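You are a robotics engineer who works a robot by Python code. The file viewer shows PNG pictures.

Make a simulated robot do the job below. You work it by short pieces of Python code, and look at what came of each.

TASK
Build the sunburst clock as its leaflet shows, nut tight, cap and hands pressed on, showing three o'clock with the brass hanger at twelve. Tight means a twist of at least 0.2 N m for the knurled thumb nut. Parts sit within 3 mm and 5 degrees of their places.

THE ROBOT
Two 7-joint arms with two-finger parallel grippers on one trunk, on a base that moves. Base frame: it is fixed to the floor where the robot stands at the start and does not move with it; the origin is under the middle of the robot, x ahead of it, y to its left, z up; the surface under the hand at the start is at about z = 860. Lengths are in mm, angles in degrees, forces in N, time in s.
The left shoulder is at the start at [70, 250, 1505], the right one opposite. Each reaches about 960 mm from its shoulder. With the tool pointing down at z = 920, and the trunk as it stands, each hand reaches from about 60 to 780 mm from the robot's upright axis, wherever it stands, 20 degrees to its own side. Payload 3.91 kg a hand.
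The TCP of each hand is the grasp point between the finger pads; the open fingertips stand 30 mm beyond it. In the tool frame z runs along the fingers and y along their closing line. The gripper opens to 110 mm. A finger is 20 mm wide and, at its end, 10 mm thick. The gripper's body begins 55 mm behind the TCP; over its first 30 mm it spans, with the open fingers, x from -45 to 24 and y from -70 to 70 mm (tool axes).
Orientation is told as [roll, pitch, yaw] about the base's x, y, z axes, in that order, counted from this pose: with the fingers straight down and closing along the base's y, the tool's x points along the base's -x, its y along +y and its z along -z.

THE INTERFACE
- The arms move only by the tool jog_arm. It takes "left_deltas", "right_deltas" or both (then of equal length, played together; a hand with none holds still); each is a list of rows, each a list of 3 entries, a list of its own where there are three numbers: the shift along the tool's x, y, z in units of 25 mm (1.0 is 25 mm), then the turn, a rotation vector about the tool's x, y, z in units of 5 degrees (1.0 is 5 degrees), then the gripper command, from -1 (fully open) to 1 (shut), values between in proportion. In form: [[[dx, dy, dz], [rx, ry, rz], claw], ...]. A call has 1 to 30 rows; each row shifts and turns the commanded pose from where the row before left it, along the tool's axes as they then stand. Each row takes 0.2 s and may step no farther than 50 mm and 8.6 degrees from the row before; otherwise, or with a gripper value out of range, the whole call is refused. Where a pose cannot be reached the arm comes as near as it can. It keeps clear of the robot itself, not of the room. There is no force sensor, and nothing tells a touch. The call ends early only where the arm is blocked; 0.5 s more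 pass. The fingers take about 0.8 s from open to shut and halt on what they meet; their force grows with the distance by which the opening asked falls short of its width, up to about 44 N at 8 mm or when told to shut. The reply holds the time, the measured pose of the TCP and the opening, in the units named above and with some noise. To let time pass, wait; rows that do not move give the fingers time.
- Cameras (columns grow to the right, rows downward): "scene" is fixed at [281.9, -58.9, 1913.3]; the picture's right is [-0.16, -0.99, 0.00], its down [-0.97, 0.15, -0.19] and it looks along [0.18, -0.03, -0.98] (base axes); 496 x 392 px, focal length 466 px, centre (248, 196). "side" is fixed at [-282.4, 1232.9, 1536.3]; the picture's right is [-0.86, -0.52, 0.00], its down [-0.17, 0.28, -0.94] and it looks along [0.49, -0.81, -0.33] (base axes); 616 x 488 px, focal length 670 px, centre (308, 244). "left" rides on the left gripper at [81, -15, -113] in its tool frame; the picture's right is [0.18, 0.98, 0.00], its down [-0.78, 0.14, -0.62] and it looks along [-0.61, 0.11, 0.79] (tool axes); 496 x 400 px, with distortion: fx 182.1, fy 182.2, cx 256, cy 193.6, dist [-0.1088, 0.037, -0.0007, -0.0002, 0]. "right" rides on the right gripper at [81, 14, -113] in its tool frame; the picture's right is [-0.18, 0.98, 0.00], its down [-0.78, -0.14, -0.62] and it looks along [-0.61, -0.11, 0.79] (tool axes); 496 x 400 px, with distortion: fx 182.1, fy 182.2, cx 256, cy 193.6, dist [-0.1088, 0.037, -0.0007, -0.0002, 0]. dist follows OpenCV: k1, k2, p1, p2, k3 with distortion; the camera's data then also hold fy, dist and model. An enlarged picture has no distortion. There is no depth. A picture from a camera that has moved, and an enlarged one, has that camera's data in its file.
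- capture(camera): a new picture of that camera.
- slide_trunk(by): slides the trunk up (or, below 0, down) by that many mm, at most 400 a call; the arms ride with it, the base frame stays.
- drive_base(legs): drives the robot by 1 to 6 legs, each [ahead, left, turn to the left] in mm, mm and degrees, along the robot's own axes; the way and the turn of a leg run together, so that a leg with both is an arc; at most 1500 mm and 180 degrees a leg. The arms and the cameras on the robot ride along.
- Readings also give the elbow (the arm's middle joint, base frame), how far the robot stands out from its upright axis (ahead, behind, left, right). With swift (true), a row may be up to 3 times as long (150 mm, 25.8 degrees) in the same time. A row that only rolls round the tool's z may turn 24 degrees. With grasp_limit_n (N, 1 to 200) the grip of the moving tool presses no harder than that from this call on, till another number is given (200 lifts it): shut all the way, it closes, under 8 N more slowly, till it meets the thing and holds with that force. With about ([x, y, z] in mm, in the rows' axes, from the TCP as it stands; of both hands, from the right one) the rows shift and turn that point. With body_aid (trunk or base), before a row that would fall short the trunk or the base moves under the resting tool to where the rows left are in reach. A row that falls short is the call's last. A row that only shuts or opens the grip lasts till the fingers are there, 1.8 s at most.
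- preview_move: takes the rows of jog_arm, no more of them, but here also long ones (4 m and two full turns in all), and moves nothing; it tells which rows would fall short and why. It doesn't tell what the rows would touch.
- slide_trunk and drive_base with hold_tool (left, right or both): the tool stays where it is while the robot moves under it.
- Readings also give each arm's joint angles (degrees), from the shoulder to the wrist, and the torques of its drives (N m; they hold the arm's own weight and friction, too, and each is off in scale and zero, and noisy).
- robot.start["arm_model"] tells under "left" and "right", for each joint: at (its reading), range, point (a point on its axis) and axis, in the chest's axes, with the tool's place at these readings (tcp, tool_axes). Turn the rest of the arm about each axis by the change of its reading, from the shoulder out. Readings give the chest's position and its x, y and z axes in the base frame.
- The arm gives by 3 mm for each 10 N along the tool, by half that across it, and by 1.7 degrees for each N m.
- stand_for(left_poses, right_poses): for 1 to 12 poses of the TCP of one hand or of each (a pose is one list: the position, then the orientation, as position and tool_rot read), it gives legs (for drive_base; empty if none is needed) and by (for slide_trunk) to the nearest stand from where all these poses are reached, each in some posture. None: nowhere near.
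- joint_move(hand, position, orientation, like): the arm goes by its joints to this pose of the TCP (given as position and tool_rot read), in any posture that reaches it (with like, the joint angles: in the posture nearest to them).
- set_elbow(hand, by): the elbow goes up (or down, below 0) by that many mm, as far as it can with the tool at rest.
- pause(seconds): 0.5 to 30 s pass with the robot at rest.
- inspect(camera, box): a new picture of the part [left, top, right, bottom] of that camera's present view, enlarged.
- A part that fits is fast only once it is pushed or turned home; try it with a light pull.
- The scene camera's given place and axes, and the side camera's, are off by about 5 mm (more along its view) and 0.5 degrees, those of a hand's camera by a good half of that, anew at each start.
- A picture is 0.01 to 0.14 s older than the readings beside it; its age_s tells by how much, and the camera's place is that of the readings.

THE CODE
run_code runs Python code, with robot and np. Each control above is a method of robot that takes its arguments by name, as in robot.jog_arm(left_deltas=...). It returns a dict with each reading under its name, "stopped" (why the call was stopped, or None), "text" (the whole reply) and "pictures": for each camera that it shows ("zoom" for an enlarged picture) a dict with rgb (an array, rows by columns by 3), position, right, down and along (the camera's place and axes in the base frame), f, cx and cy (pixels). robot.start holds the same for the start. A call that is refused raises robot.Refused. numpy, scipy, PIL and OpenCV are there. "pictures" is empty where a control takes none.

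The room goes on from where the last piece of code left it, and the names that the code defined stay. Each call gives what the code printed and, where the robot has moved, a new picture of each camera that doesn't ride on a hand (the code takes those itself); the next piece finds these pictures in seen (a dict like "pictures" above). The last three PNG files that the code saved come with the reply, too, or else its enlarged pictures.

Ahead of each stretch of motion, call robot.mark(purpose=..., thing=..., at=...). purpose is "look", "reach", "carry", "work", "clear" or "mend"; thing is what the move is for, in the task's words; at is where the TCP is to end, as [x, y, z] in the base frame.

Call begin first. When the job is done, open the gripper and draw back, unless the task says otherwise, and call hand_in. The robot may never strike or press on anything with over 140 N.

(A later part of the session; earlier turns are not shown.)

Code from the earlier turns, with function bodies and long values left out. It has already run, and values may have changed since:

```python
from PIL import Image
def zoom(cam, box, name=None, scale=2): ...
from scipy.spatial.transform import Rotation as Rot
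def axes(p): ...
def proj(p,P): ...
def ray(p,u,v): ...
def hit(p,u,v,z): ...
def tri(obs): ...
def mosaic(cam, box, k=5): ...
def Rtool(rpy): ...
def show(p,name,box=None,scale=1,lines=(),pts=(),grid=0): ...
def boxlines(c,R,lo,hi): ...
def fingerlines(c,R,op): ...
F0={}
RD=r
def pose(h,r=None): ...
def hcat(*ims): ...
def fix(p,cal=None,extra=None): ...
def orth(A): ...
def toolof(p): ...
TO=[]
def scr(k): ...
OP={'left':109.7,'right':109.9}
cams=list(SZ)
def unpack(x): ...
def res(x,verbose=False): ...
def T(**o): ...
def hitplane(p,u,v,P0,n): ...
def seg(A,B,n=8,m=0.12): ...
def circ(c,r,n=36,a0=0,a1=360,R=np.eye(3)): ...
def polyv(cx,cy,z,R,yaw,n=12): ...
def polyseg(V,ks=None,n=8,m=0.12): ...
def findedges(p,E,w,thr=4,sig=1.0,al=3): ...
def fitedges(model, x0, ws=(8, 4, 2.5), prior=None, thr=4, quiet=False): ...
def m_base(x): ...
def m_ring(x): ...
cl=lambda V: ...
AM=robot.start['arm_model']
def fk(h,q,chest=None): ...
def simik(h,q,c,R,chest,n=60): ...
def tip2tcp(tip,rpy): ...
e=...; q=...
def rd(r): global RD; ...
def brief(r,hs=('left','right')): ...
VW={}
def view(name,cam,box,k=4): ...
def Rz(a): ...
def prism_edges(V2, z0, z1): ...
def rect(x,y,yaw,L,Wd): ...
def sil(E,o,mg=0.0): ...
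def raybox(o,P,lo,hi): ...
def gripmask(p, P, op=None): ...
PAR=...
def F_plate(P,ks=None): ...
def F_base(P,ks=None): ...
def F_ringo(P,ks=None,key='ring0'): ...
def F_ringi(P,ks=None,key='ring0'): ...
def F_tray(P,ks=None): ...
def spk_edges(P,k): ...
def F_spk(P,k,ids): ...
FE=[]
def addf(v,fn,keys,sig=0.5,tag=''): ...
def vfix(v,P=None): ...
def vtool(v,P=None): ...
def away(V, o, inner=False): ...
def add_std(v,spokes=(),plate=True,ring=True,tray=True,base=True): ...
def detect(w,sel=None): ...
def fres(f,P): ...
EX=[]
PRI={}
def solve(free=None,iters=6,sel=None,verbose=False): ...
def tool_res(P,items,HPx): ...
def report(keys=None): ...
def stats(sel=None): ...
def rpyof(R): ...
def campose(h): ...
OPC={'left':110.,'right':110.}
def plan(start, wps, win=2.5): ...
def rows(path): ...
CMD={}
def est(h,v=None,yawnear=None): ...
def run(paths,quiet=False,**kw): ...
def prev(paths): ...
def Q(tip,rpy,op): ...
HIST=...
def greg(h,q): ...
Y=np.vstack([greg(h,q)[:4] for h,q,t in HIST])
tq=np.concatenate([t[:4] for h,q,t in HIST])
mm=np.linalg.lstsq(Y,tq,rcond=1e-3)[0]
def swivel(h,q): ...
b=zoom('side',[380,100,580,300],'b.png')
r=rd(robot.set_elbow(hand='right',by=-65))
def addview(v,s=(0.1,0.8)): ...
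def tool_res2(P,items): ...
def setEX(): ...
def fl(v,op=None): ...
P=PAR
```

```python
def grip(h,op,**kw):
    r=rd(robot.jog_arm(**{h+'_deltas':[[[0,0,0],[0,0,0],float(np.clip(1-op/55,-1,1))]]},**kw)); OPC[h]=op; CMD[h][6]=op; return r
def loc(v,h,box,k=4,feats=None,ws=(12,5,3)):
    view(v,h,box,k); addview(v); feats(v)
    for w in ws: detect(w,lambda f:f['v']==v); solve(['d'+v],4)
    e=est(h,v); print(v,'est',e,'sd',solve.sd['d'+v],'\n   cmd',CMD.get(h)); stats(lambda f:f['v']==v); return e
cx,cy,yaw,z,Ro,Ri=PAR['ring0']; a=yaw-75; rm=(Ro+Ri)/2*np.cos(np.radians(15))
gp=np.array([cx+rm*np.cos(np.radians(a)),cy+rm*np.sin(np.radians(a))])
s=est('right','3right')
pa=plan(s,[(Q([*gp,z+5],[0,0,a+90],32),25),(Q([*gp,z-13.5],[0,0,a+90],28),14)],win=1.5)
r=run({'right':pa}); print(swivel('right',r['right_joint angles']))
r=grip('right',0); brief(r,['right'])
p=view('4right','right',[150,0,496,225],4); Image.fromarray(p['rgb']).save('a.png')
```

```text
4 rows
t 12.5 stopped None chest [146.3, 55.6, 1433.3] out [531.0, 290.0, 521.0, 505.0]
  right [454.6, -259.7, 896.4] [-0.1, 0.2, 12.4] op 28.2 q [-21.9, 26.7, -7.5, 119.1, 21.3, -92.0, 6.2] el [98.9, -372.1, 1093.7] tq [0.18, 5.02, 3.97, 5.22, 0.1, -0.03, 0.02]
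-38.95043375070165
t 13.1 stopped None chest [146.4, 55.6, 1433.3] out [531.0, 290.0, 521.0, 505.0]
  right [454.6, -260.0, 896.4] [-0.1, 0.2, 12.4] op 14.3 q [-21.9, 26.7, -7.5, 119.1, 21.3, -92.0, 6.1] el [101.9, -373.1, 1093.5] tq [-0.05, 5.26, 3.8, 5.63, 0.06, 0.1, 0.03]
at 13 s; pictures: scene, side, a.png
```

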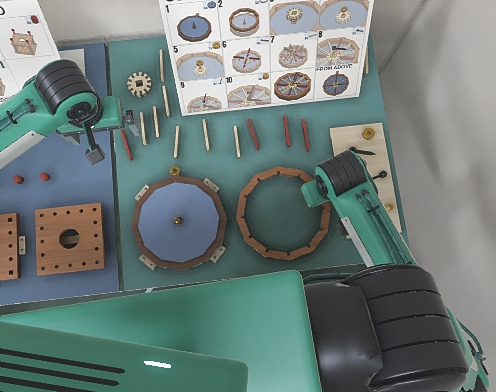

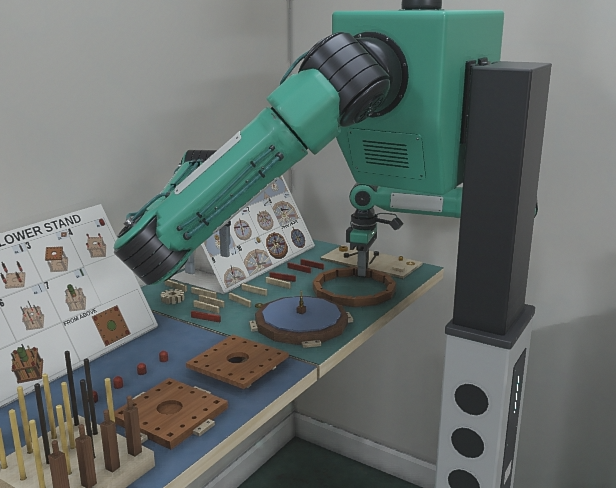

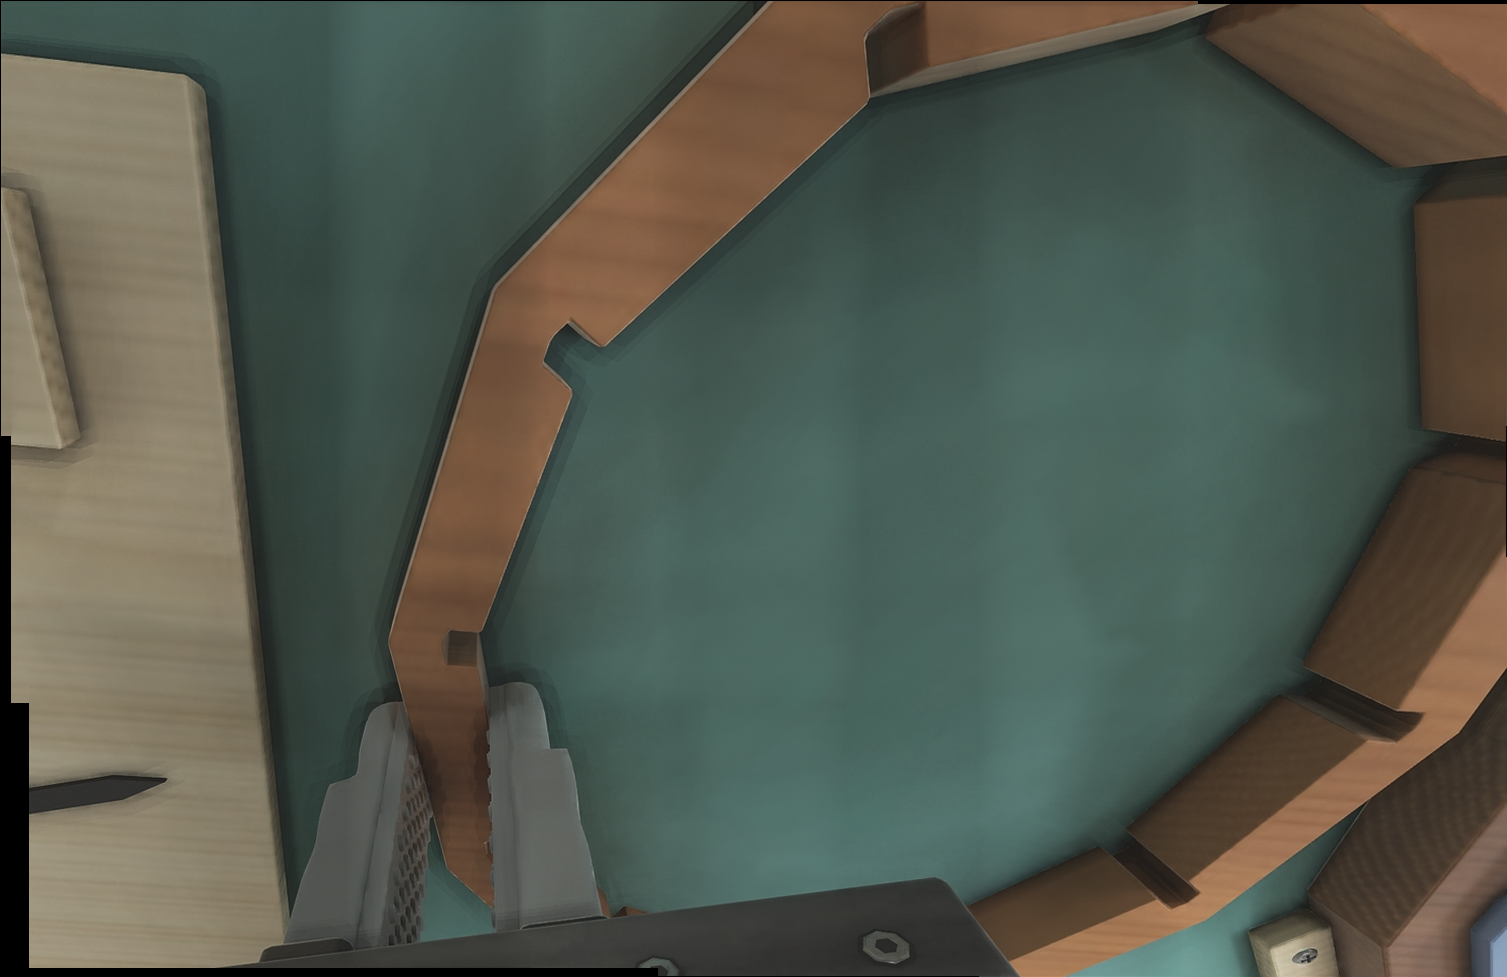

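```python
def xf(E,x):
    # x: position, roll pitch yaw of an object; E samples in the object's own frame
    R=Rot.from_euler('xyz',x[3:6],degrees=True).as_matrix(); return np.c_[E[:,:3]@R.T+x[:3],E[:,3:]@R.T]
def xp(V,x): return np.atleast_2d(V)@Rot.from_euler('xyz',x[3:6],degrees=True).as_matrix().T+x[:3]
def vis(v,E,op=None): return ~gripmask(VW[v],E[:,:3]-(vtool(v)[0]-toolof(VW[v])[0]),op)
RO,RI=PAR['ring0'][4:6]
def fitring(vs,x0,ws=(10,5,3),prior=None):
    sets=[]
    for v in vs:
        p=vfix(v) if isinstance(v,str) else v
        Vo,Vi=polyv(0,0,0,RO,0),polyv(0,0,0,RI,0)
        E=np.vstack([polyseg(Vo,away(xp(Vo,x0),p['position']))]+[polyseg(Vi,ks,m=0.2) for ks in [away(xp(Vi,x0),p['position'],True)] if ks])
        if isinstance(v,str): E=E[vis(v,xf(E,x0))]
        sets.append((p,E))
    return fitedges(lambda x:[(p,xf(E,x)) for p,E in sets],x0,ws,prior)
addview('4right'); add_std('4right',plate=False,ring=False)
for w in(12,5,3): detect(w,lambda f:f['v']=='4right'); solve(['d4right'],4)
print(est('right','4right'),CMD['right'])
xr1=fitring(['4right'],np.r_[PAR['ring0'][[0,1,3]],0,0,PAR['ring0'][2]]); print(xr1)
def intool(v,x):
    c,R=vtool(v); return R.T@(x[:3]-c),R.T@Rot.from_euler('xyz',x[3:6],degrees=True).as_matrix()
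def toolfor(held,x,op=0):
    t,Rh=held; R=Rot.from_euler('xyz',x[3:6],degrees=True).as_matrix()@Rh.T; e=np.r_[np.array(x[:3])-R@t,rpyof(R),op]
    return e
held=intool('4right',xr1); print(held[0],rpyof(held[1].T))
bx,by,byaw,bz,bR=PAR['plate']
s=est('right','4right'); tgt=toolfor(held,np.array([bx,by,bz+20+12,0,0,byaw])); print(tgt)
up=s.copy(); up[2]+=108; up[1]+=10; over=tgt.copy(); over[2]=up[2]
mid=s.copy(); mid[2]+=10
robot.mark(purpose='carry',thing='ring',at=(tgt[:3]-[0,0,16]).round(1).tolist())
pa=plan(s,[(mid,12),(up,32),(over,38),(tgt,24)],win=2.5); print(pa[:,:3])
prev({'right':pa})
```

```text
[ 454.86 -260.06  896.03   -0.01    0.18   12.51    0.  ] [ 454.75 -258.57  895.94    0.      0.     12.41    0.  ]
n [31] of [62] mad px 0.05
[ 434.61 -168.11  878.89   -0.17    0.01   -2.61]
[-0.2  94.15 17.12] [ 0.15  0.13 15.12]
[469.58 -29.5  934.43   0.15   0.13  12.99   0.  ]
[[ 454.86 -260.06  896.03]
 [ 454.86 -260.04  898.51]
 [ 454.86 -259.17  911.11]
 [ 454.86 -256.97  936.03]
 [ 454.87 -253.68  967.66]
 [ 455.49 -241.81  991.87]
 [ 457.15 -215.84 1003.14]
 [ 459.63 -178.56 1004.03]
 [ 462.18 -140.32 1004.03]
 [ 464.74 -102.08 1004.03]
 [ 467.23  -64.74 1003.46]
 [ 468.91  -39.48  995.24]
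 [ 469.57  -29.65  977.26]
 [ 469.58  -29.5   954.2 ]
 [ 469.58  -29.5   939.44]
 [ 469.58  -29.5   934.43]]
right 15 every row is in reach
at 13 s; pictures: scene, side
```

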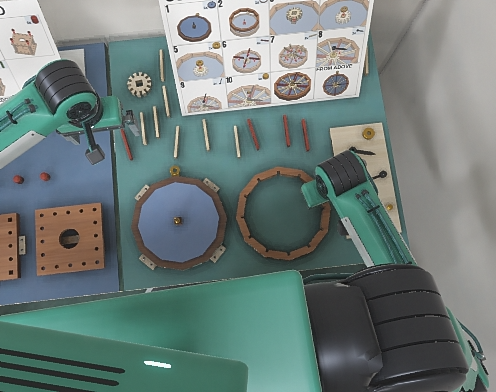

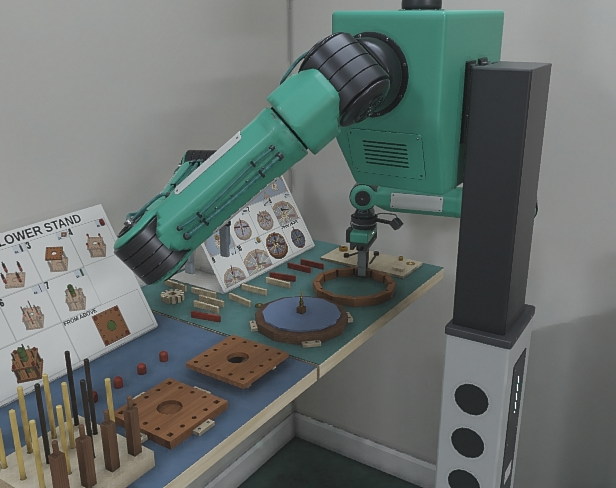

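```python
up1=s.copy(); up1[2]+=55; up1[1]+=3
r=run({'right':plan(s,[(mid,12),(up1,28)],win=1.5)})
sv=dict(zoom('side',[300,240,410,325],'a.png'),cam='side'); 
view('5right','right',[150,0,496,225],4); addview('5right'); add_std('5right',plate=False,ring=False)
c,R=vtool('5right'); x0=np.r_[c+R@held[0],Rot.from_matrix(R@held[1]).as_euler('xyz',degrees=True)]
xr2=fitring(['5right'],x0,(25,10,4)); print(x0,xr2)
h2=intool('5right',xr2); print(h2[0],rpyof(h2[1].T))
```

```text
4 rows
t 14.3 stopped None chest [148.0, 53.7, 1434.3] out [531.0, 290.0, 521.0, 509.0]
  right [453.5, -256.7, 952.3] [-0.2, 0.2, 12.4] op 14.3 q [-21.3, 27.3, -5.3, 126.9, 23.3, -100.3, 7.7] el [103.4, -377.4, 1095.0] tq [0.06, 5.17, 4.27, 5.71, 0.12, 0.1, 0.01]
n [28] of [59] mad px 0.06
[ 433.67 -165.01  934.33   -0.3    -0.02   -2.67] [ 433.71 -164.88  933.82   -0.1    -0.11   -2.63]
[-0.27 94.28 17.63] [-0.02  0.27 15.08]
at 14 s; pictures: scene, side, a.png
```

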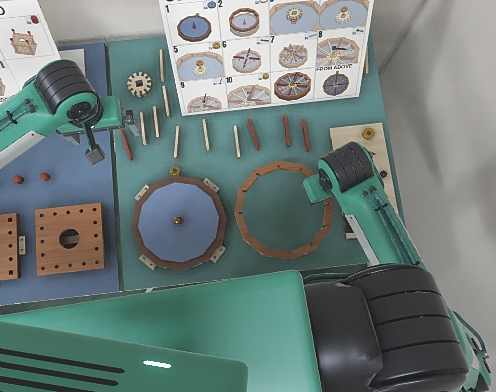

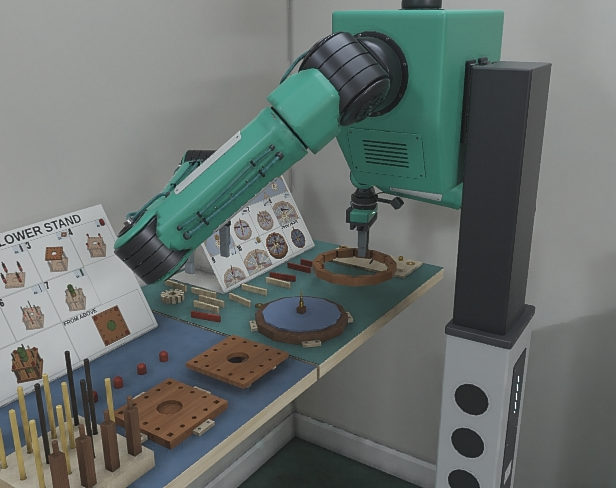

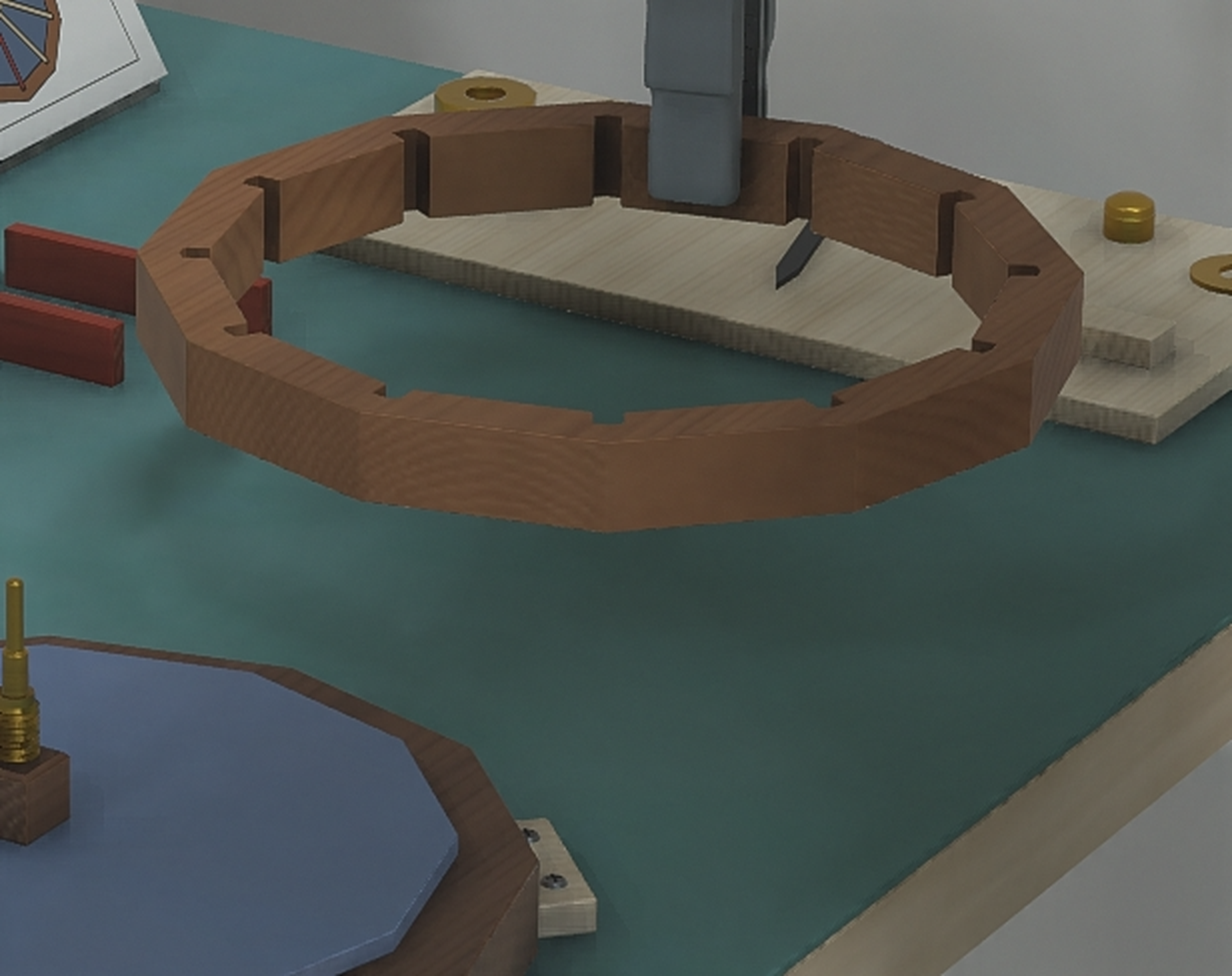

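```python
held=h2; s=CMD['right'].copy()
tgt=toolfor(held,np.array([bx,by,bz+20+9,0,0,byaw])); tgt[3:5]=[0.1,0.15]
up=s.copy(); up[2]=1001; up[1]+=12; over=tgt.copy(); over[2]=up[2]; over[1]-=10
r=run({'right':plan(s,[(up,32),(over,38),(tgt,24)],win=2.5)}); print(swivel('right',r['right_joint angles']))
p=view('6right','right',[150,0,496,225],4); Image.fromarray(p['rgb']).save('a.png')
p=view('6scene','scene',[122,160,240,280],5); p2=view('6side','side',[245,275,360,352],6); Image.fromarray(hcat(p['rgb'],p2['rgb'])).save('b.png')
```

```text
13 rows
t 18.0 stopped None chest [149.0, 54.9, 1434.2] out [531.0, 290.0, 522.0, 420.0]
  right [469.6, -29.1, 934.0] [-0.2, 0.2, 12.4] op 14.3 q [-2.5, 15.3, -42.1, 118.0, 9.9, -105.7, 33.6] el [215.4, -288.2, 1044.4] tq [2.84, -2.96, 2.24, 6.17, 0.15, -0.02, 0.05]
-13.904018119194621
at 18 s; pictures: scene, side, a.png, b.png
```

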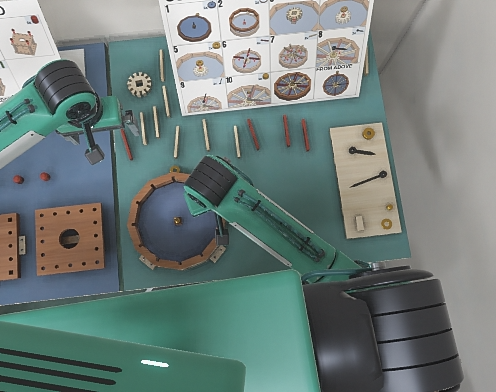

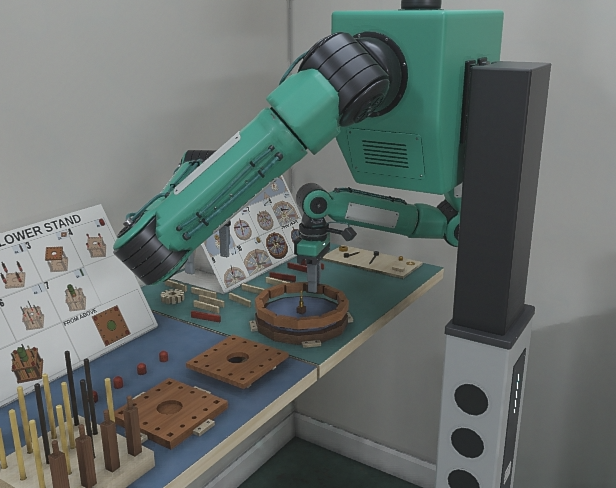

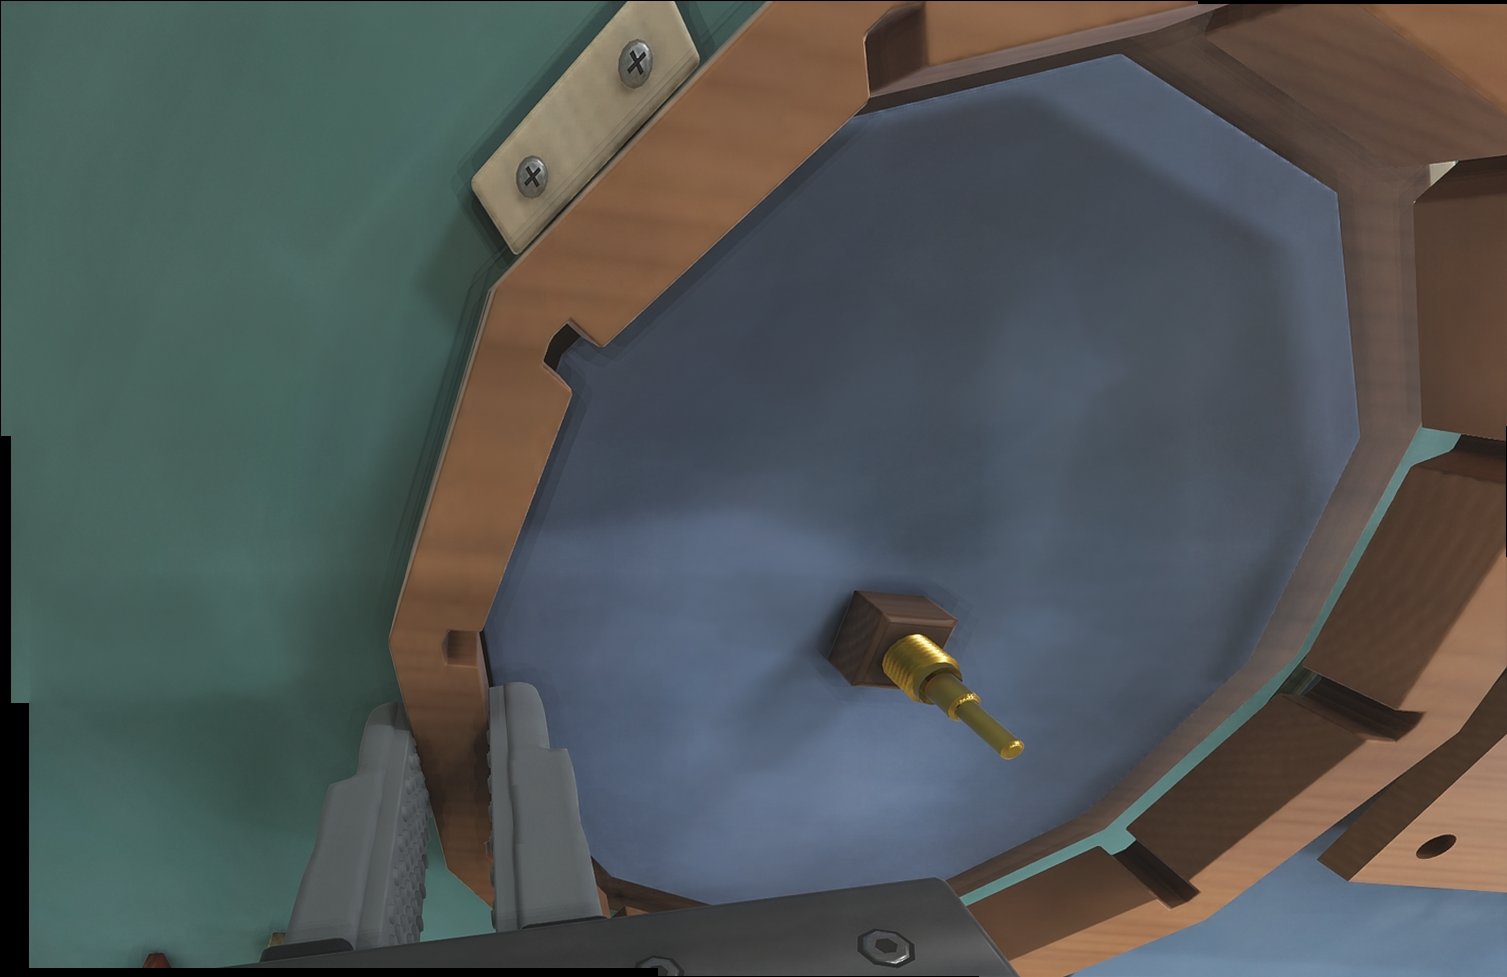

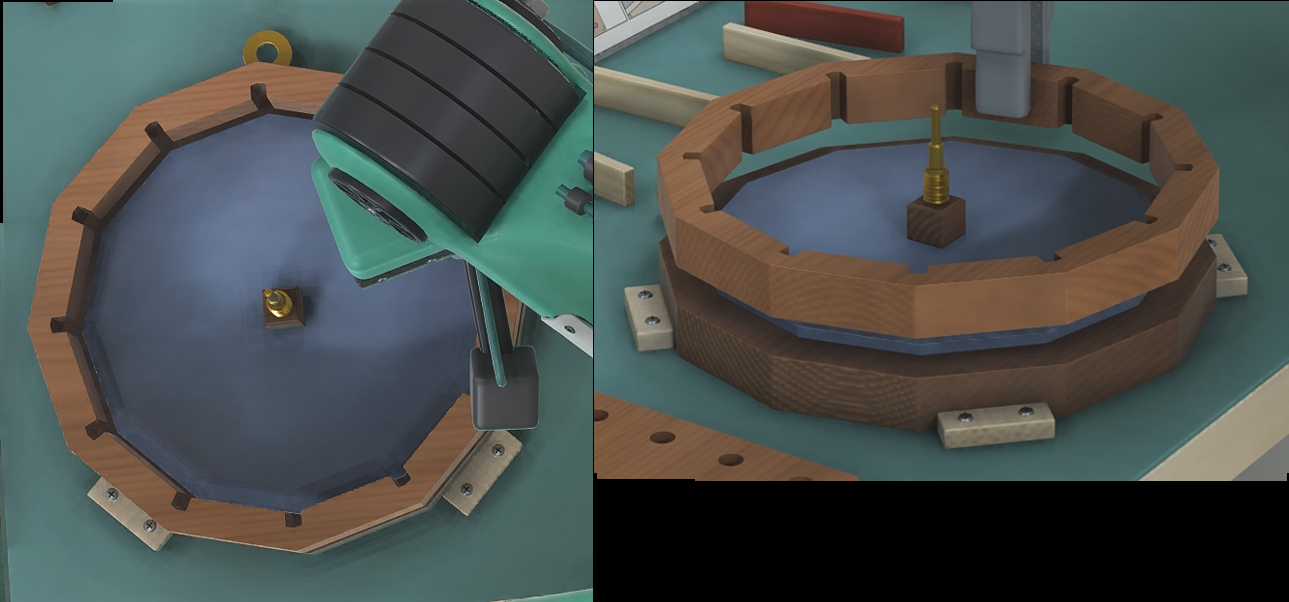

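```python
def cylsil(o,c,r,z0,z1,n=5):
    d=np.array(o[:2])-c; D=np.linalg.norm(d); d/=D; nn=np.array([-d[1],d[0]]); k=r/D; out=[]
    for s in(1,-1):
        p=c+r*(k*d+s*np.sqrt(1-k*k)*nn); out.append(seg([*p,z0],[*p,z1],n,0.0))
    return np.vstack(out)
PAR['spin']=np.array([4.9,2.75,1.8]); PAR['post']=np.array([16.,15.])
def F_spin(P,o,parts=(0,1,2)):
    c=P['plate'][:2]; z=P['plate'][3]; Z=[(z+18,z+27),(z+33,z+38),(z+44,z+53)]
    return np.vstack([cylsil(o,c,P['spin'][i],*Z[i]) for i in parts])
def post_edges(P): return prism_edges(rect(*P['plate'][:3],P['post'][0],P['post'][0]),P['plate'][3],P['plate'][3]+P['post'][1])
def F_post(P,ids): E=post_edges(P); return np.vstack([seg(E[i][0],E[i][1],4,0.2) for i in ids])
def add_spin(v,parts=(0,1,2),post=False):
    o=vfix(v)['position']; addf(v,lambda P:F_spin(P,o,parts),['plate','spin'],tag='spin')
    if post: ids=sil(post_edges(PAR),o); addf(v,lambda P:F_post(P,ids),['plate','post'],tag='post')
addview('6right'); addf('6right',lambda P:F_plate(P,[6,7,8,9,10]),['plate'],tag='plate')
for w in(14,6,3): detect(w,lambda f:f['v']=='6right'); solve(['d6right'],4)
add_spin('6right',post=True); add_spin('6side',post=True); add_spin('0side',post=True)
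for w in(6,3): detect(w,lambda f:f['tag'] in('spin','post')); solve(['d6right','spin','post'],4)
detect(3,lambda f:f['v']=='6right' or f['tag'] in('spin','post')); solve(iters=4); report(['plate','ring0','spin','post','calright','d6right','zt']); stats(lambda f:f['v'][0]=='6' or f['tag']=='spin')
RO,RI=PAR['ring0'][4:6]
e=est('right','6right'); print(e,CMD['right'])
c,R=vtool('6right'); x0=np.r_[c+R@held[0],Rot.from_matrix(R@held[1]).as_euler('xyz',degrees=True)]
print(x0); xa=fitring(['6right'],x0); print('hand',xa)
xb_=fitring(['6side','6scene'],x0); print('fixed',xb_)
xc=fitring(['6right','6side','6scene'],x0); print('all',xc)
def spinlines(P=None):
    P=P or PAR; c=P['plate'][:2]; z=P['plate'][3]
    return [cl(circ(np.r_[c,z+h_],r_,24)[:,:3]) for h_,r_ in[(15,P['spin'][0]),(29,P['spin'][0]),(40,P['spin'][1]),(56,P['spin'][2])]]+[np.array([e[0],e[1]]) for e in post_edges(P)]
p=vfix('6right'); q=proj(p,[*PAR['plate'][:2],910])[0]; a=show(p,None,[q[0]-130,q[1]-110,q[0]+130,q[1]+110],3,spinlines())
p=vfix('6side'); q=proj(p,[*PAR['plate'][:2],912])[0]; b=show(p,None,[q[0]-50,q[1]-85,q[0]+50,q[1]+85],4,spinlines()); Image.fromarray(hcat(a,b)).save('a.png')
```

```text
Traceback (most recent call last):
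  File "code31", line 17, in <module>
    for w in(14,6,3): detect(w,lambda f:f['v']=='6right'); solve(['d6right'],4)
                                                           ~~~~~^^^^^^^^^^^^^^^
  File "code22", line 99, in solve
    blocks=[(lambda P,f=f:fres(f,P),f['keys']+['cal'+VW[f['v']]['cam'],'d'+f['v']],True) for f in FE if f['ok'].sum()>0 and (sel is None or sel(f))]
                                                                                                        ~^^^^^^
KeyError: 'ok'
at 18 s; pictures: none, as the robot has not moved
```

```python
FE[:]=[f for f in FE if 'ok' in f]
def addf(v,fn,keys,sig=0.5,tag='',**kw): FE.append(dict(v=v,fn=fn,keys=list(keys),sig=sig,tag=tag,ok=np.zeros(1,bool),**kw))
for w in(14,6,3): detect(w,lambda f:f['v']=='6right'); solve(['d6right'],4)
add_spin('6right',post=True); add_spin('6side',post=True); add_spin('0side',post=True)
for w in(6,3): detect(w,lambda f:f['tag'] in('spin','post')); solve(['d6right','spin','post'],4)
detect(3,lambda f:f['v']=='6right' or f['tag'] in('spin','post')); solve(iters=4); report(['plate','ring0','spin','post','calright','d6right','zt']); stats(lambda f:f['v'][0]=='6' or f['tag']=='spin')
RO,RI=PAR['ring0'][4:6]
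e=est('right','6right'); print(e,CMD['right'])
c,R=vtool('6right'); x0=np.r_[c+R@held[0],Rot.from_matrix(R@held[1]).as_euler('xyz',degrees=True)]
print(x0); xa=fitring(['6right'],x0); print('hand',xa)
xb_=fitring(['6side','6scene'],x0); print('fixed',xb_)
xc=fitring(['6right','6side','6scene'],x0); print('all',xc)
def spinlines(P=None):
    P=P or PAR; c=P['plate'][:2]; z=P['plate'][3]
    return [cl(circ(np.r_[c,z+h_],r_,24)[:,:3]) for h_,r_ in[(15,P['spin'][0]),(29,P['spin'][0]),(40,P['spin'][1]),(56,P['spin'][2])]]+[np.array([e[0],e[1]]) for e in post_edges(P)]
p=vfix('6right'); q=proj(p,[*PAR['plate'][:2],910])[0]; a=show(p,None,[q[0]-130,q[1]-110,q[0]+130,q[1]+110],3,spinlines())
p=vfix('6side'); q=proj(p,[*PAR['plate'][:2],912])[0]; b=show(p,None,[q[0]-50,q[1]-85,q[0]+50,q[1]+85],4,spinlines()); Image.fromarray(hcat(a,b)).save('a.png')
```

```text
plate [448.73  62.54  -2.2  885.47  88.97]  sd [0.39 0.39 0.08 0.56 0.11]
ring0 [ 434.59 -166.38   -2.61  879.33  105.48   89.64]  sd [0.34 0.32 0.07 0.57 0.13 0.11]
spin [4.79 2.65 1.64]  sd [0.03 0.02 0.02]
post [15.67 14.18]  sd [0.05 0.08]
calright [ 0.18  0.24 -0.18  3.46  0.87  5.28]  sd [0.05 0.05 0.05 0.13 0.28 0.4 ]
d6right [-0.05  0.11 -0.02 -0.51 -1.59  0.49]  sd [0.05 0.05 0.07 0.34 0.34 0.35]
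zt [859.22]  sd [0.58]
0side [('spin', 30, 0.1)]
6right [('plate', 34, 0.09), ('spin', 30, 0.2), ('post', 23, 0.58)]
6side [('spin', 30, 0.15), ('post', 23, 0.2)]
[468.77 -29.24 934.37  -0.19   0.23  12.58   0.  ] [469.51 -29.6  932.21   0.1    0.15  12.95   0.  ]
[448.43  62.76 916.42  -0.16  -0.08  -2.5 ]
n [28] of [59] mad px 0.07
hand [448.4   62.71 916.49  -0.2    0.04  -2.4 ]
Traceback (most recent call last):
  File "code28", line 14, in fitring
    if isinstance(v,str): E=E[vis(v,xf(E,x0))]
                              ~~~^^^^^^^^^^^^
  File "code28", line 6, in vis
    def vis(v,E,op=None): return ~gripmask(VW[v],E[:,:3]-(vtool(v)[0]-toolof(VW[v])[0]),op)
                                                          ~~~~~^^^
  File "code22", line 59, in vtool
    P=P or PAR; c,R=toolof(VW[v])
                    ~~~~~~^^^^^^^
  File "code14", line 18, in toolof
    t,A=MNT[p['cam']]; R=orth(axes(p)).T@A
        ~~~^^^^^^^^^^
KeyError: 'side'
at 18 s; pictures: none, as the robot has not moved
```

```python
def vis(v,E,op=None):
    if VW[v]['cam'] not in('left','right'): return np.ones(len(E),bool)
    return ~gripmask(VW[v],E[:,:3]-(vtool(v)[0]-toolof(VW[v])[0]),op)
xb_=fitring(['6side','6scene'],x0); print('fixed',xb_)
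xc=fitring(['6right','6side','6scene'],x0); print('all',xc)
def spinlines(P=None):
    P=P or PAR; c=P['plate'][:2]; z=P['plate'][3]
    return [cl(circ(np.r_[c,z+h_],r_,24)[:,:3]) for h_,r_ in[(15,P['spin'][0]),(29,P['spin'][0]),(40,P['spin'][1]),(56,P['spin'][2])]]+[np.array([e[0],e[1]]) for e in post_edges(P)]
p=vfix('6right'); q=proj(p,[*PAR['plate'][:2],910])[0]; a=show(p,None,[q[0]-130,q[1]-110,q[0]+130,q[1]+110],3,spinlines())
p=vfix('6side'); q=proj(p,[*PAR['plate'][:2],912])[0]; b=show(p,None,[q[0]-50,q[1]-85,q[0]+50,q[1]+85],4,spinlines()); Image.fromarray(hcat(a,b)).save('a.png')
p=vfix('0side')
def zon(p,u,v,c):
    o,d=ray(p,u,v); t=((np.array(c)-o[:2])@d[:2])/(d[:2]@d[:2]); return (o+d*t)[2]
V=polyv(*PAR['plate'][[0,1,3,4,2]]); print('plate edge bottom',zon(p,795,513,V[8,:2]),zon(p,795,505,V[8,:2]))
```

```text
n [92, 82] of [96, 96] mad px 0.14
fixed [448.44  62.54 916.38  -0.15   0.02  -2.52]
n [28, 92, 82] of [59, 96, 96] mad px 0.17
all [448.44  62.66 916.44  -0.16   0.03  -2.47]
plate edge bottom 881.5145187136503 885.3133990991539
at 18 s; pictures: a.png
```

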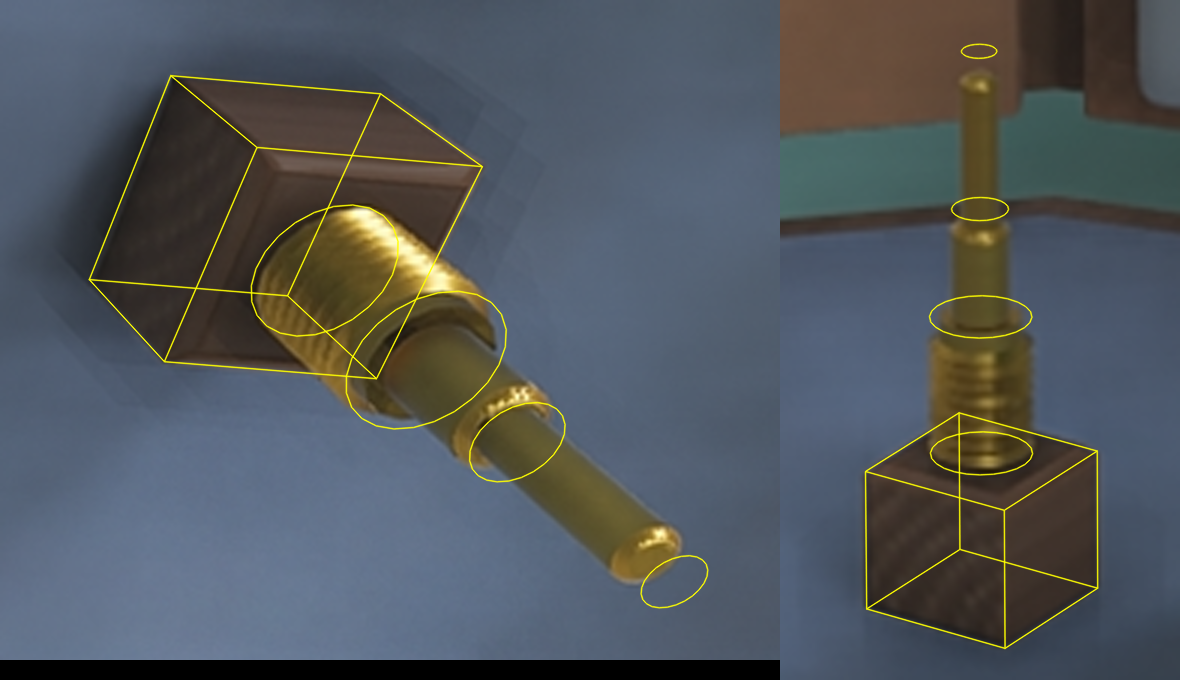

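```python
def ringnow(v,x0=None):
    view(v,'right',[215,0,496,225],4); addview(v); addf(v,lambda P:F_plate(P,[6,7,8,9,10]),['plate'],tag='plate'); add_spin(v)
    for w in(14,6,3): detect(w,lambda f:f['v']==v); solve(['d'+v],4)
    view(v+'s','side',[245,275,360,352],6); view(v+'c','scene',[122,160,240,280],5)
    c,R=vtool(v); x0=np.r_[c+R@held[0],Rot.from_matrix(R@held[1]).as_euler('xyz',degrees=True)]
    xc=fitring([v,v+'s',v+'c'],x0,(6,3)); print('tool',est('right',v),'\nring',x0,xc,'plate',PAR['plate']); return xc
held=intool('6right',xc); bx,by,byaw,bz,bR=PAR['plate']
s=est('right','6right'); tgt=toolfor(held,np.array([bx,by,bz+20+2,0,0,byaw])); print(tgt-s)
r=run({'right':plan(s,[(tgt,6)],win=1)})
xc=ringnow('7right')
Image.fromarray(hcat(VW['7rightc']['rgb'],VW['7rights']['rgb'])).save('b.png')
```

```text
[ 0.71 -0.06 -9.21  0.15 -0.07  0.27  0.  ]
3 rows
t 18.9 stopped None chest [148.9, 54.8, 1434.2] out [531.0, 290.0, 522.0, 422.0]
  right [470.6, -29.2, 923.8] [0.2, 0.1, 13.0] op 14.3 q [-2.7, 15.6, -42.1, 116.7, 10.1, -103.8, 32.9] el [209.9, -289.6, 1044.6] tq [3.79, -3.71, 1.7, 6.02, 0.06, 0.06, 0.01]
n [29, 92, 81] of [60, 96, 96] mad px 0.15
tool [469.57 -30.01 924.3    0.3    0.06  13.04   0.  ] 
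ring [448.52  61.88 907.18   0.36  -0.01  -2.01] [448.54  61.83 907.48   0.2   -0.02  -2.02] plate [448.73  62.54  -2.2  885.47  88.97]
at 19 s; pictures: scene, side, b.png
```

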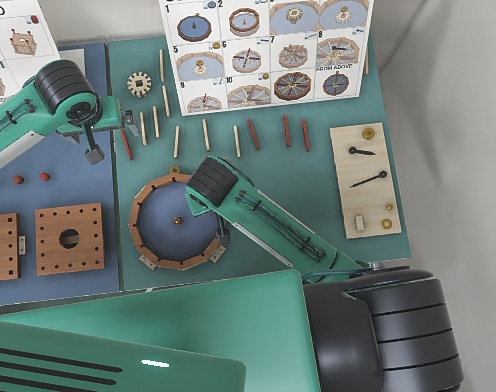

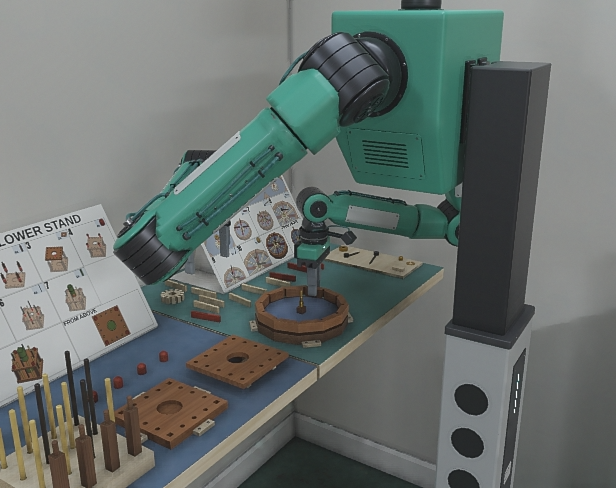

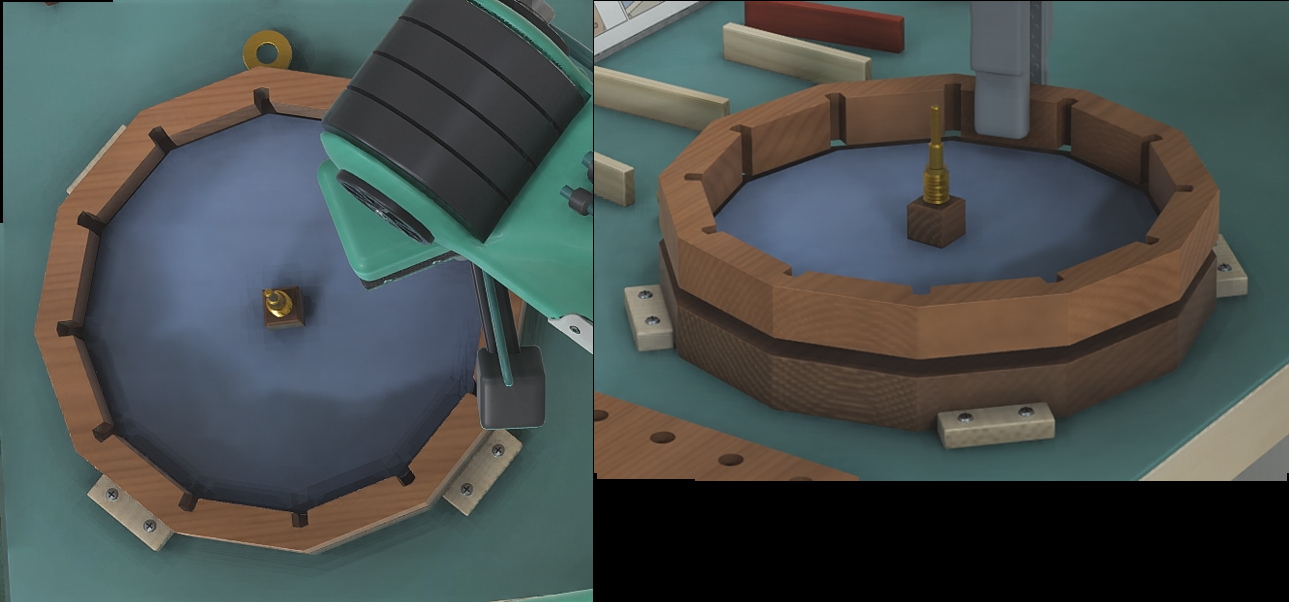

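```python
def rel(h,steps,win=1,op=None,**kw):
    # steps: list of (d6 from the present command, speed[, deg per row[, least rows]])
    s=CMD[h].copy(); w=[]
    for st in steps:
        q=s.copy(); d=np.array(st[0],float); q[:min(6,len(d))]+=d[:6]
        if len(d)==7: q[6]=d[6]
        elif op is not None: q[6]=op
        w.append((q,)+tuple(st[1:]))
    return run({h:plan(s,w,win)},**kw)
r=rel('right',[([0.1,0.6,-0.8],1.2),([0.1,0.6,-6.6],3)],win=0.6)
xc=ringnow('8right')
Image.fromarray(hcat(VW['8rightc']['rgb'],VW['8rights']['rgb'])).save('b.png')
```

```text
4 rows
t 20.0 stopped None chest [148.7, 55.2, 1434.3] out [530.0, 290.0, 522.0, 422.0]
  right [469.8, -29.5, 919.4] [0.3, 0.1, 13.0] op 14.3 q [-2.8, 15.6, -42.0, 115.9, 10.2, -102.8, 32.7] el [208.9, -291.9, 1045.8] tq [1.75, -1.18, 1.71, 4.25, -0.1, -0.1, 0.03]
n [28, 92, 81] of [59, 96, 96] mad px 0.22
tool [469.93 -30.   919.26   0.3    0.23  13.04   0.  ] 
ring [448.85  61.88 902.13   0.31   0.16  -2.02] [448.97  61.98 901.78   0.36   0.03  -1.88] plate [448.73  62.54  -2.2  885.47  88.97]
at 20 s; pictures: scene, side, b.png
```

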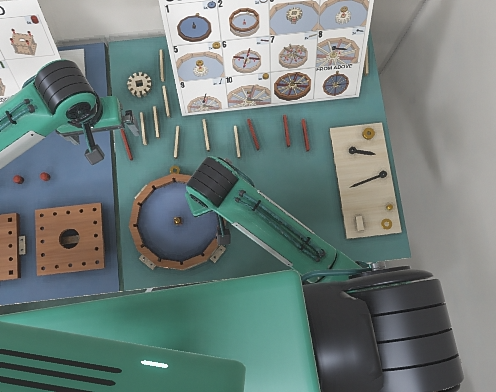

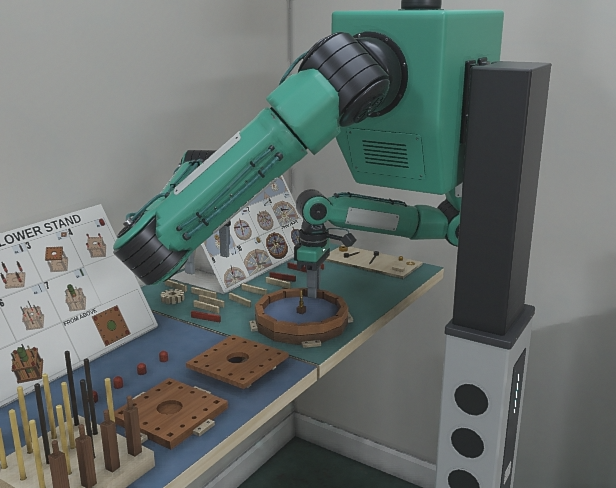

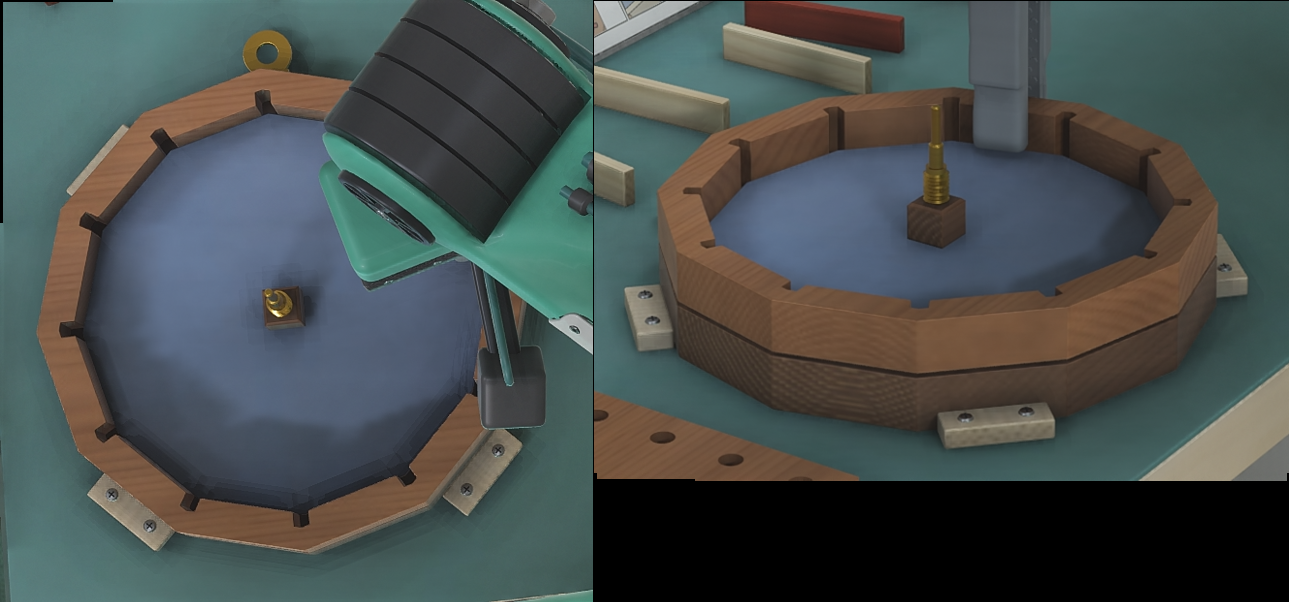

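```python
r=rel('right',[([-0.4,0.7,0.5,-0.25,0,-0.2],1.0,0.3)],win=0.5,quiet=True)
robot.mark(purpose='clear',thing='ring',at=[470,-29,990])
r=grip('right',30); brief(r,['right'])
def follow(h,q,path,w=np.ones(7),k0=0,chest=None,qm=None,margin=0,km=0):
    q=np.array(q,float); lo,hi=np.array(AM[h]['range']).T; c0,Rr,_,_=fk(h,q,chest); off=c0-path[0][:3]; out=[]
    for a,b in zip(path[:-1],path[1:]):
        for t in (0.25,0.5,0.75,1):
            x=a+(b-a)*t
            for it in range(2):
                c0,R0_,P,A=fk(h,q,chest); e=np.r_[x[:3]+off-c0,200*Rot.from_matrix(Rtool(x[3:6])@R0_.T).as_rotvec()]
                J=np.vstack([np.cross(A,c0-P).T,200*A.T]); Jp=(w[:,None]*J.T)@np.linalg.inv((J*w)@J.T+4*np.eye(6))
                z=k0*(((lo+hi)/2 if qm is None else qm)-q)+km*(np.clip(lo+margin-q,0,None)-np.clip(q-hi+margin,0,None))
                q=q+np.degrees(Jp@e)+(np.eye(7)-Jp@J)@z
        out.append(np.r_[q,fk(h,q,chest)[2][3],swivel(h,q)])
    return np.array(out)
p1=plan([626.3,-314,1047.5,0,0,0,110],[(np.array([454.8,-259.1,943.8,0,0,12.5,40]),40)])
print(follow('right',[10.3,36.6,-9.6,111.5,40.7,-111.2,21.6],p1)[-1],'\n real [-15.3, 46.9, -21.9, 126.1, 33.4, -88.8, 27.0]')
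p2=plan([454.9,-257,951,0,0,12.5,0],[(np.array([455,-245,1001,0,0,12.5,0]),32),(np.array([469.5,-39,1001,0,0,12.9,0]),38),(np.array([469.5,-29.6,932,0,0,12.9,0]),24)])
print(follow('right',[-21.3, 27.3, -5.3, 126.9, 23.3, -100.3, 7.7],p2).round(0),'\n real [-2.5, 15.3, -42.1, 118.0, 9.9, -105.7, 33.6]')
print(follow('left',[50.5,28.5,-60.9,85.2,55.4,-93.6,46.6],plan([624,166,1102,0,0,0,0],[(np.array([624-145,166-55,1102,0,0,0,0]),20)]))[-1],'\n real [41.7, 31.2, -64.1, 109.9, 50.9, -99.4, 65.8]')
```

```text
t 21.5 stopped None chest [148.9, 54.9, 1434.2] out [531.0, 290.0, 522.0, 421.0]
  right [468.9, -27.9, 918.9] [-0.1, 0.0, 13.0] op 30.5 q [-2.9, 15.5, -42.5, 115.9, 9.4, -103.0, 33.1] el [207.8, -287.5, 1046.8] tq [3.37, -3.12, 1.86, 5.5, 0.07, 0.03, 0.06]
[ -19.28   38.92  -13.57  126.07   30.07  -93.48   18.74  128.61 -442.19 1131.96  -51.81] 
 real [-15.3, 46.9, -21.9, 126.1, 33.4, -88.8, 27.0]
[[ -21.   27.   -5.  128.   24. -101.    8.  104. -376. 1095.  -37.]
 [ -20.   27.   -5.  130.   24. -104.    9.  109. -376. 1094.  -36.]
 [ -18.   26.   -7.  132.   24. -108.   11.  119. -369. 1087.  -33.]
 [ -16.   24.  -11.  134.   21. -111.   13.  133. -354. 1077.  -29.]
 [ -13.   21.  -16.  133.   17. -113.   16.  147. -332. 1065.  -22.]
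 [ -11.   18.  -22.  132.   13. -115.   18.  160. -308. 1054.  -17.]
 [  -9.   14.  -27.  131.   10. -116.   20.  174. -283. 1046.  -12.]
 [  -7.   11.  -31.  129.    6. -117.   22.  184. -259. 1041.   -7.]
 [  -6.    9.  -33.  126.    4. -116.   23.  188. -245. 1038.   -5.]
 [  -7.    8.  -34.  123.    3. -113.   24.  184. -242. 1038.   -4.]
 [  -7.    9.  -35.  120.    3. -109.   24.  179. -244. 1039.   -4.]
 [  -8.    9.  -35.  119.    3. -107.   24.  176. -245. 1039.   -4.]
 [  -8.    9.  -35.  118.    3. -106.   24.  175. -245. 1039.   -4.]] 
 real [-2.5, 15.3, -42.1, 118.0, 9.9, -105.7, 33.6]
[  41.63   31.1   -64.1   109.77   50.98  -99.43   65.75  454.24  496.69 1177.34   58.53] 
 real [41.7, 31.2, -64.1, 109.9, 50.9, -99.4, 65.8]
at 22 s; pictures: scene, side
```

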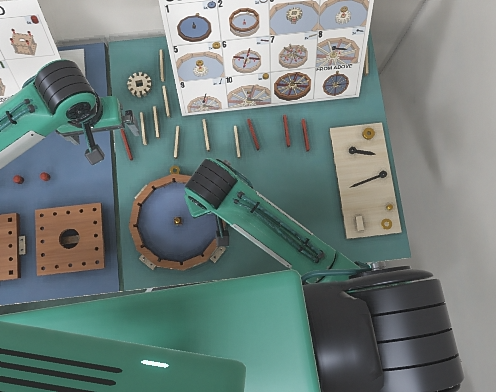

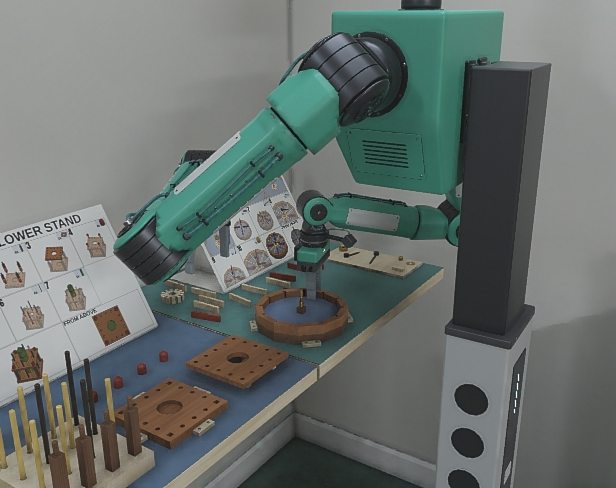

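```python
for mg in(8,10,12,14,16,20):
    for km in(0.1,0.3,1.0):
        a=follow('right',[10.3,36.6,-9.6,111.5,40.7,-111.2,21.6],p1,margin=mg,km=km)[-1,-1]; b=follow('right',[-21.3, 27.3, -5.3, 126.9, 23.3, -100.3, 7.7],p2,margin=mg,km=km)[-1,-1]
        print(mg,km,round(a,1),round(b,1),end=' | ')
    print()
print('real -61.2 -13.9')
p=view('hubscene','scene',[120,66,162,102],6); p2=view('hubside','side',[152,280,194,312],6)
a=show(vfix('1left'),None,[770,790,940,930],5); Image.fromarray(hcat(show(p,None,None,2),a)).save('a.png'); show(p2,'b.png',None,2);
print(p['rgb'].shape,p2['rgb'].shape)
```

```text
8 0.1 -53.2 -6.5 | 8 0.3 -55.1 -13.0 | 8 1.0 -57.7 -29.9 | 
10 0.1 -54.3 -7.7 | 10 0.3 -57.2 -17.3 | 10 1.0 -61.0 -35.8 | 
12 0.1 -55.4 -9.2 | 12 0.3 -59.5 -22.5 | 12 1.0 -64.2 -40.7 | 
14 0.1 -56.7 -10.9 | 14 0.3 -61.9 -28.0 | 14 1.0 -67.3 -45.1 | 
16 0.1 -58.1 -13.1 | 16 0.3 -64.4 -33.7 | 16 1.0 -70.4 -49.1 | 
20 0.1 -61.2 -17.9 | 20 0.3 -69.2 -43.8 | 20 1.0 -76.1 -56.4 | 
real -61.2 -13.9
(378, 478, 3) (473, 597, 3)
at 22 s; pictures: a.png, b.png
```

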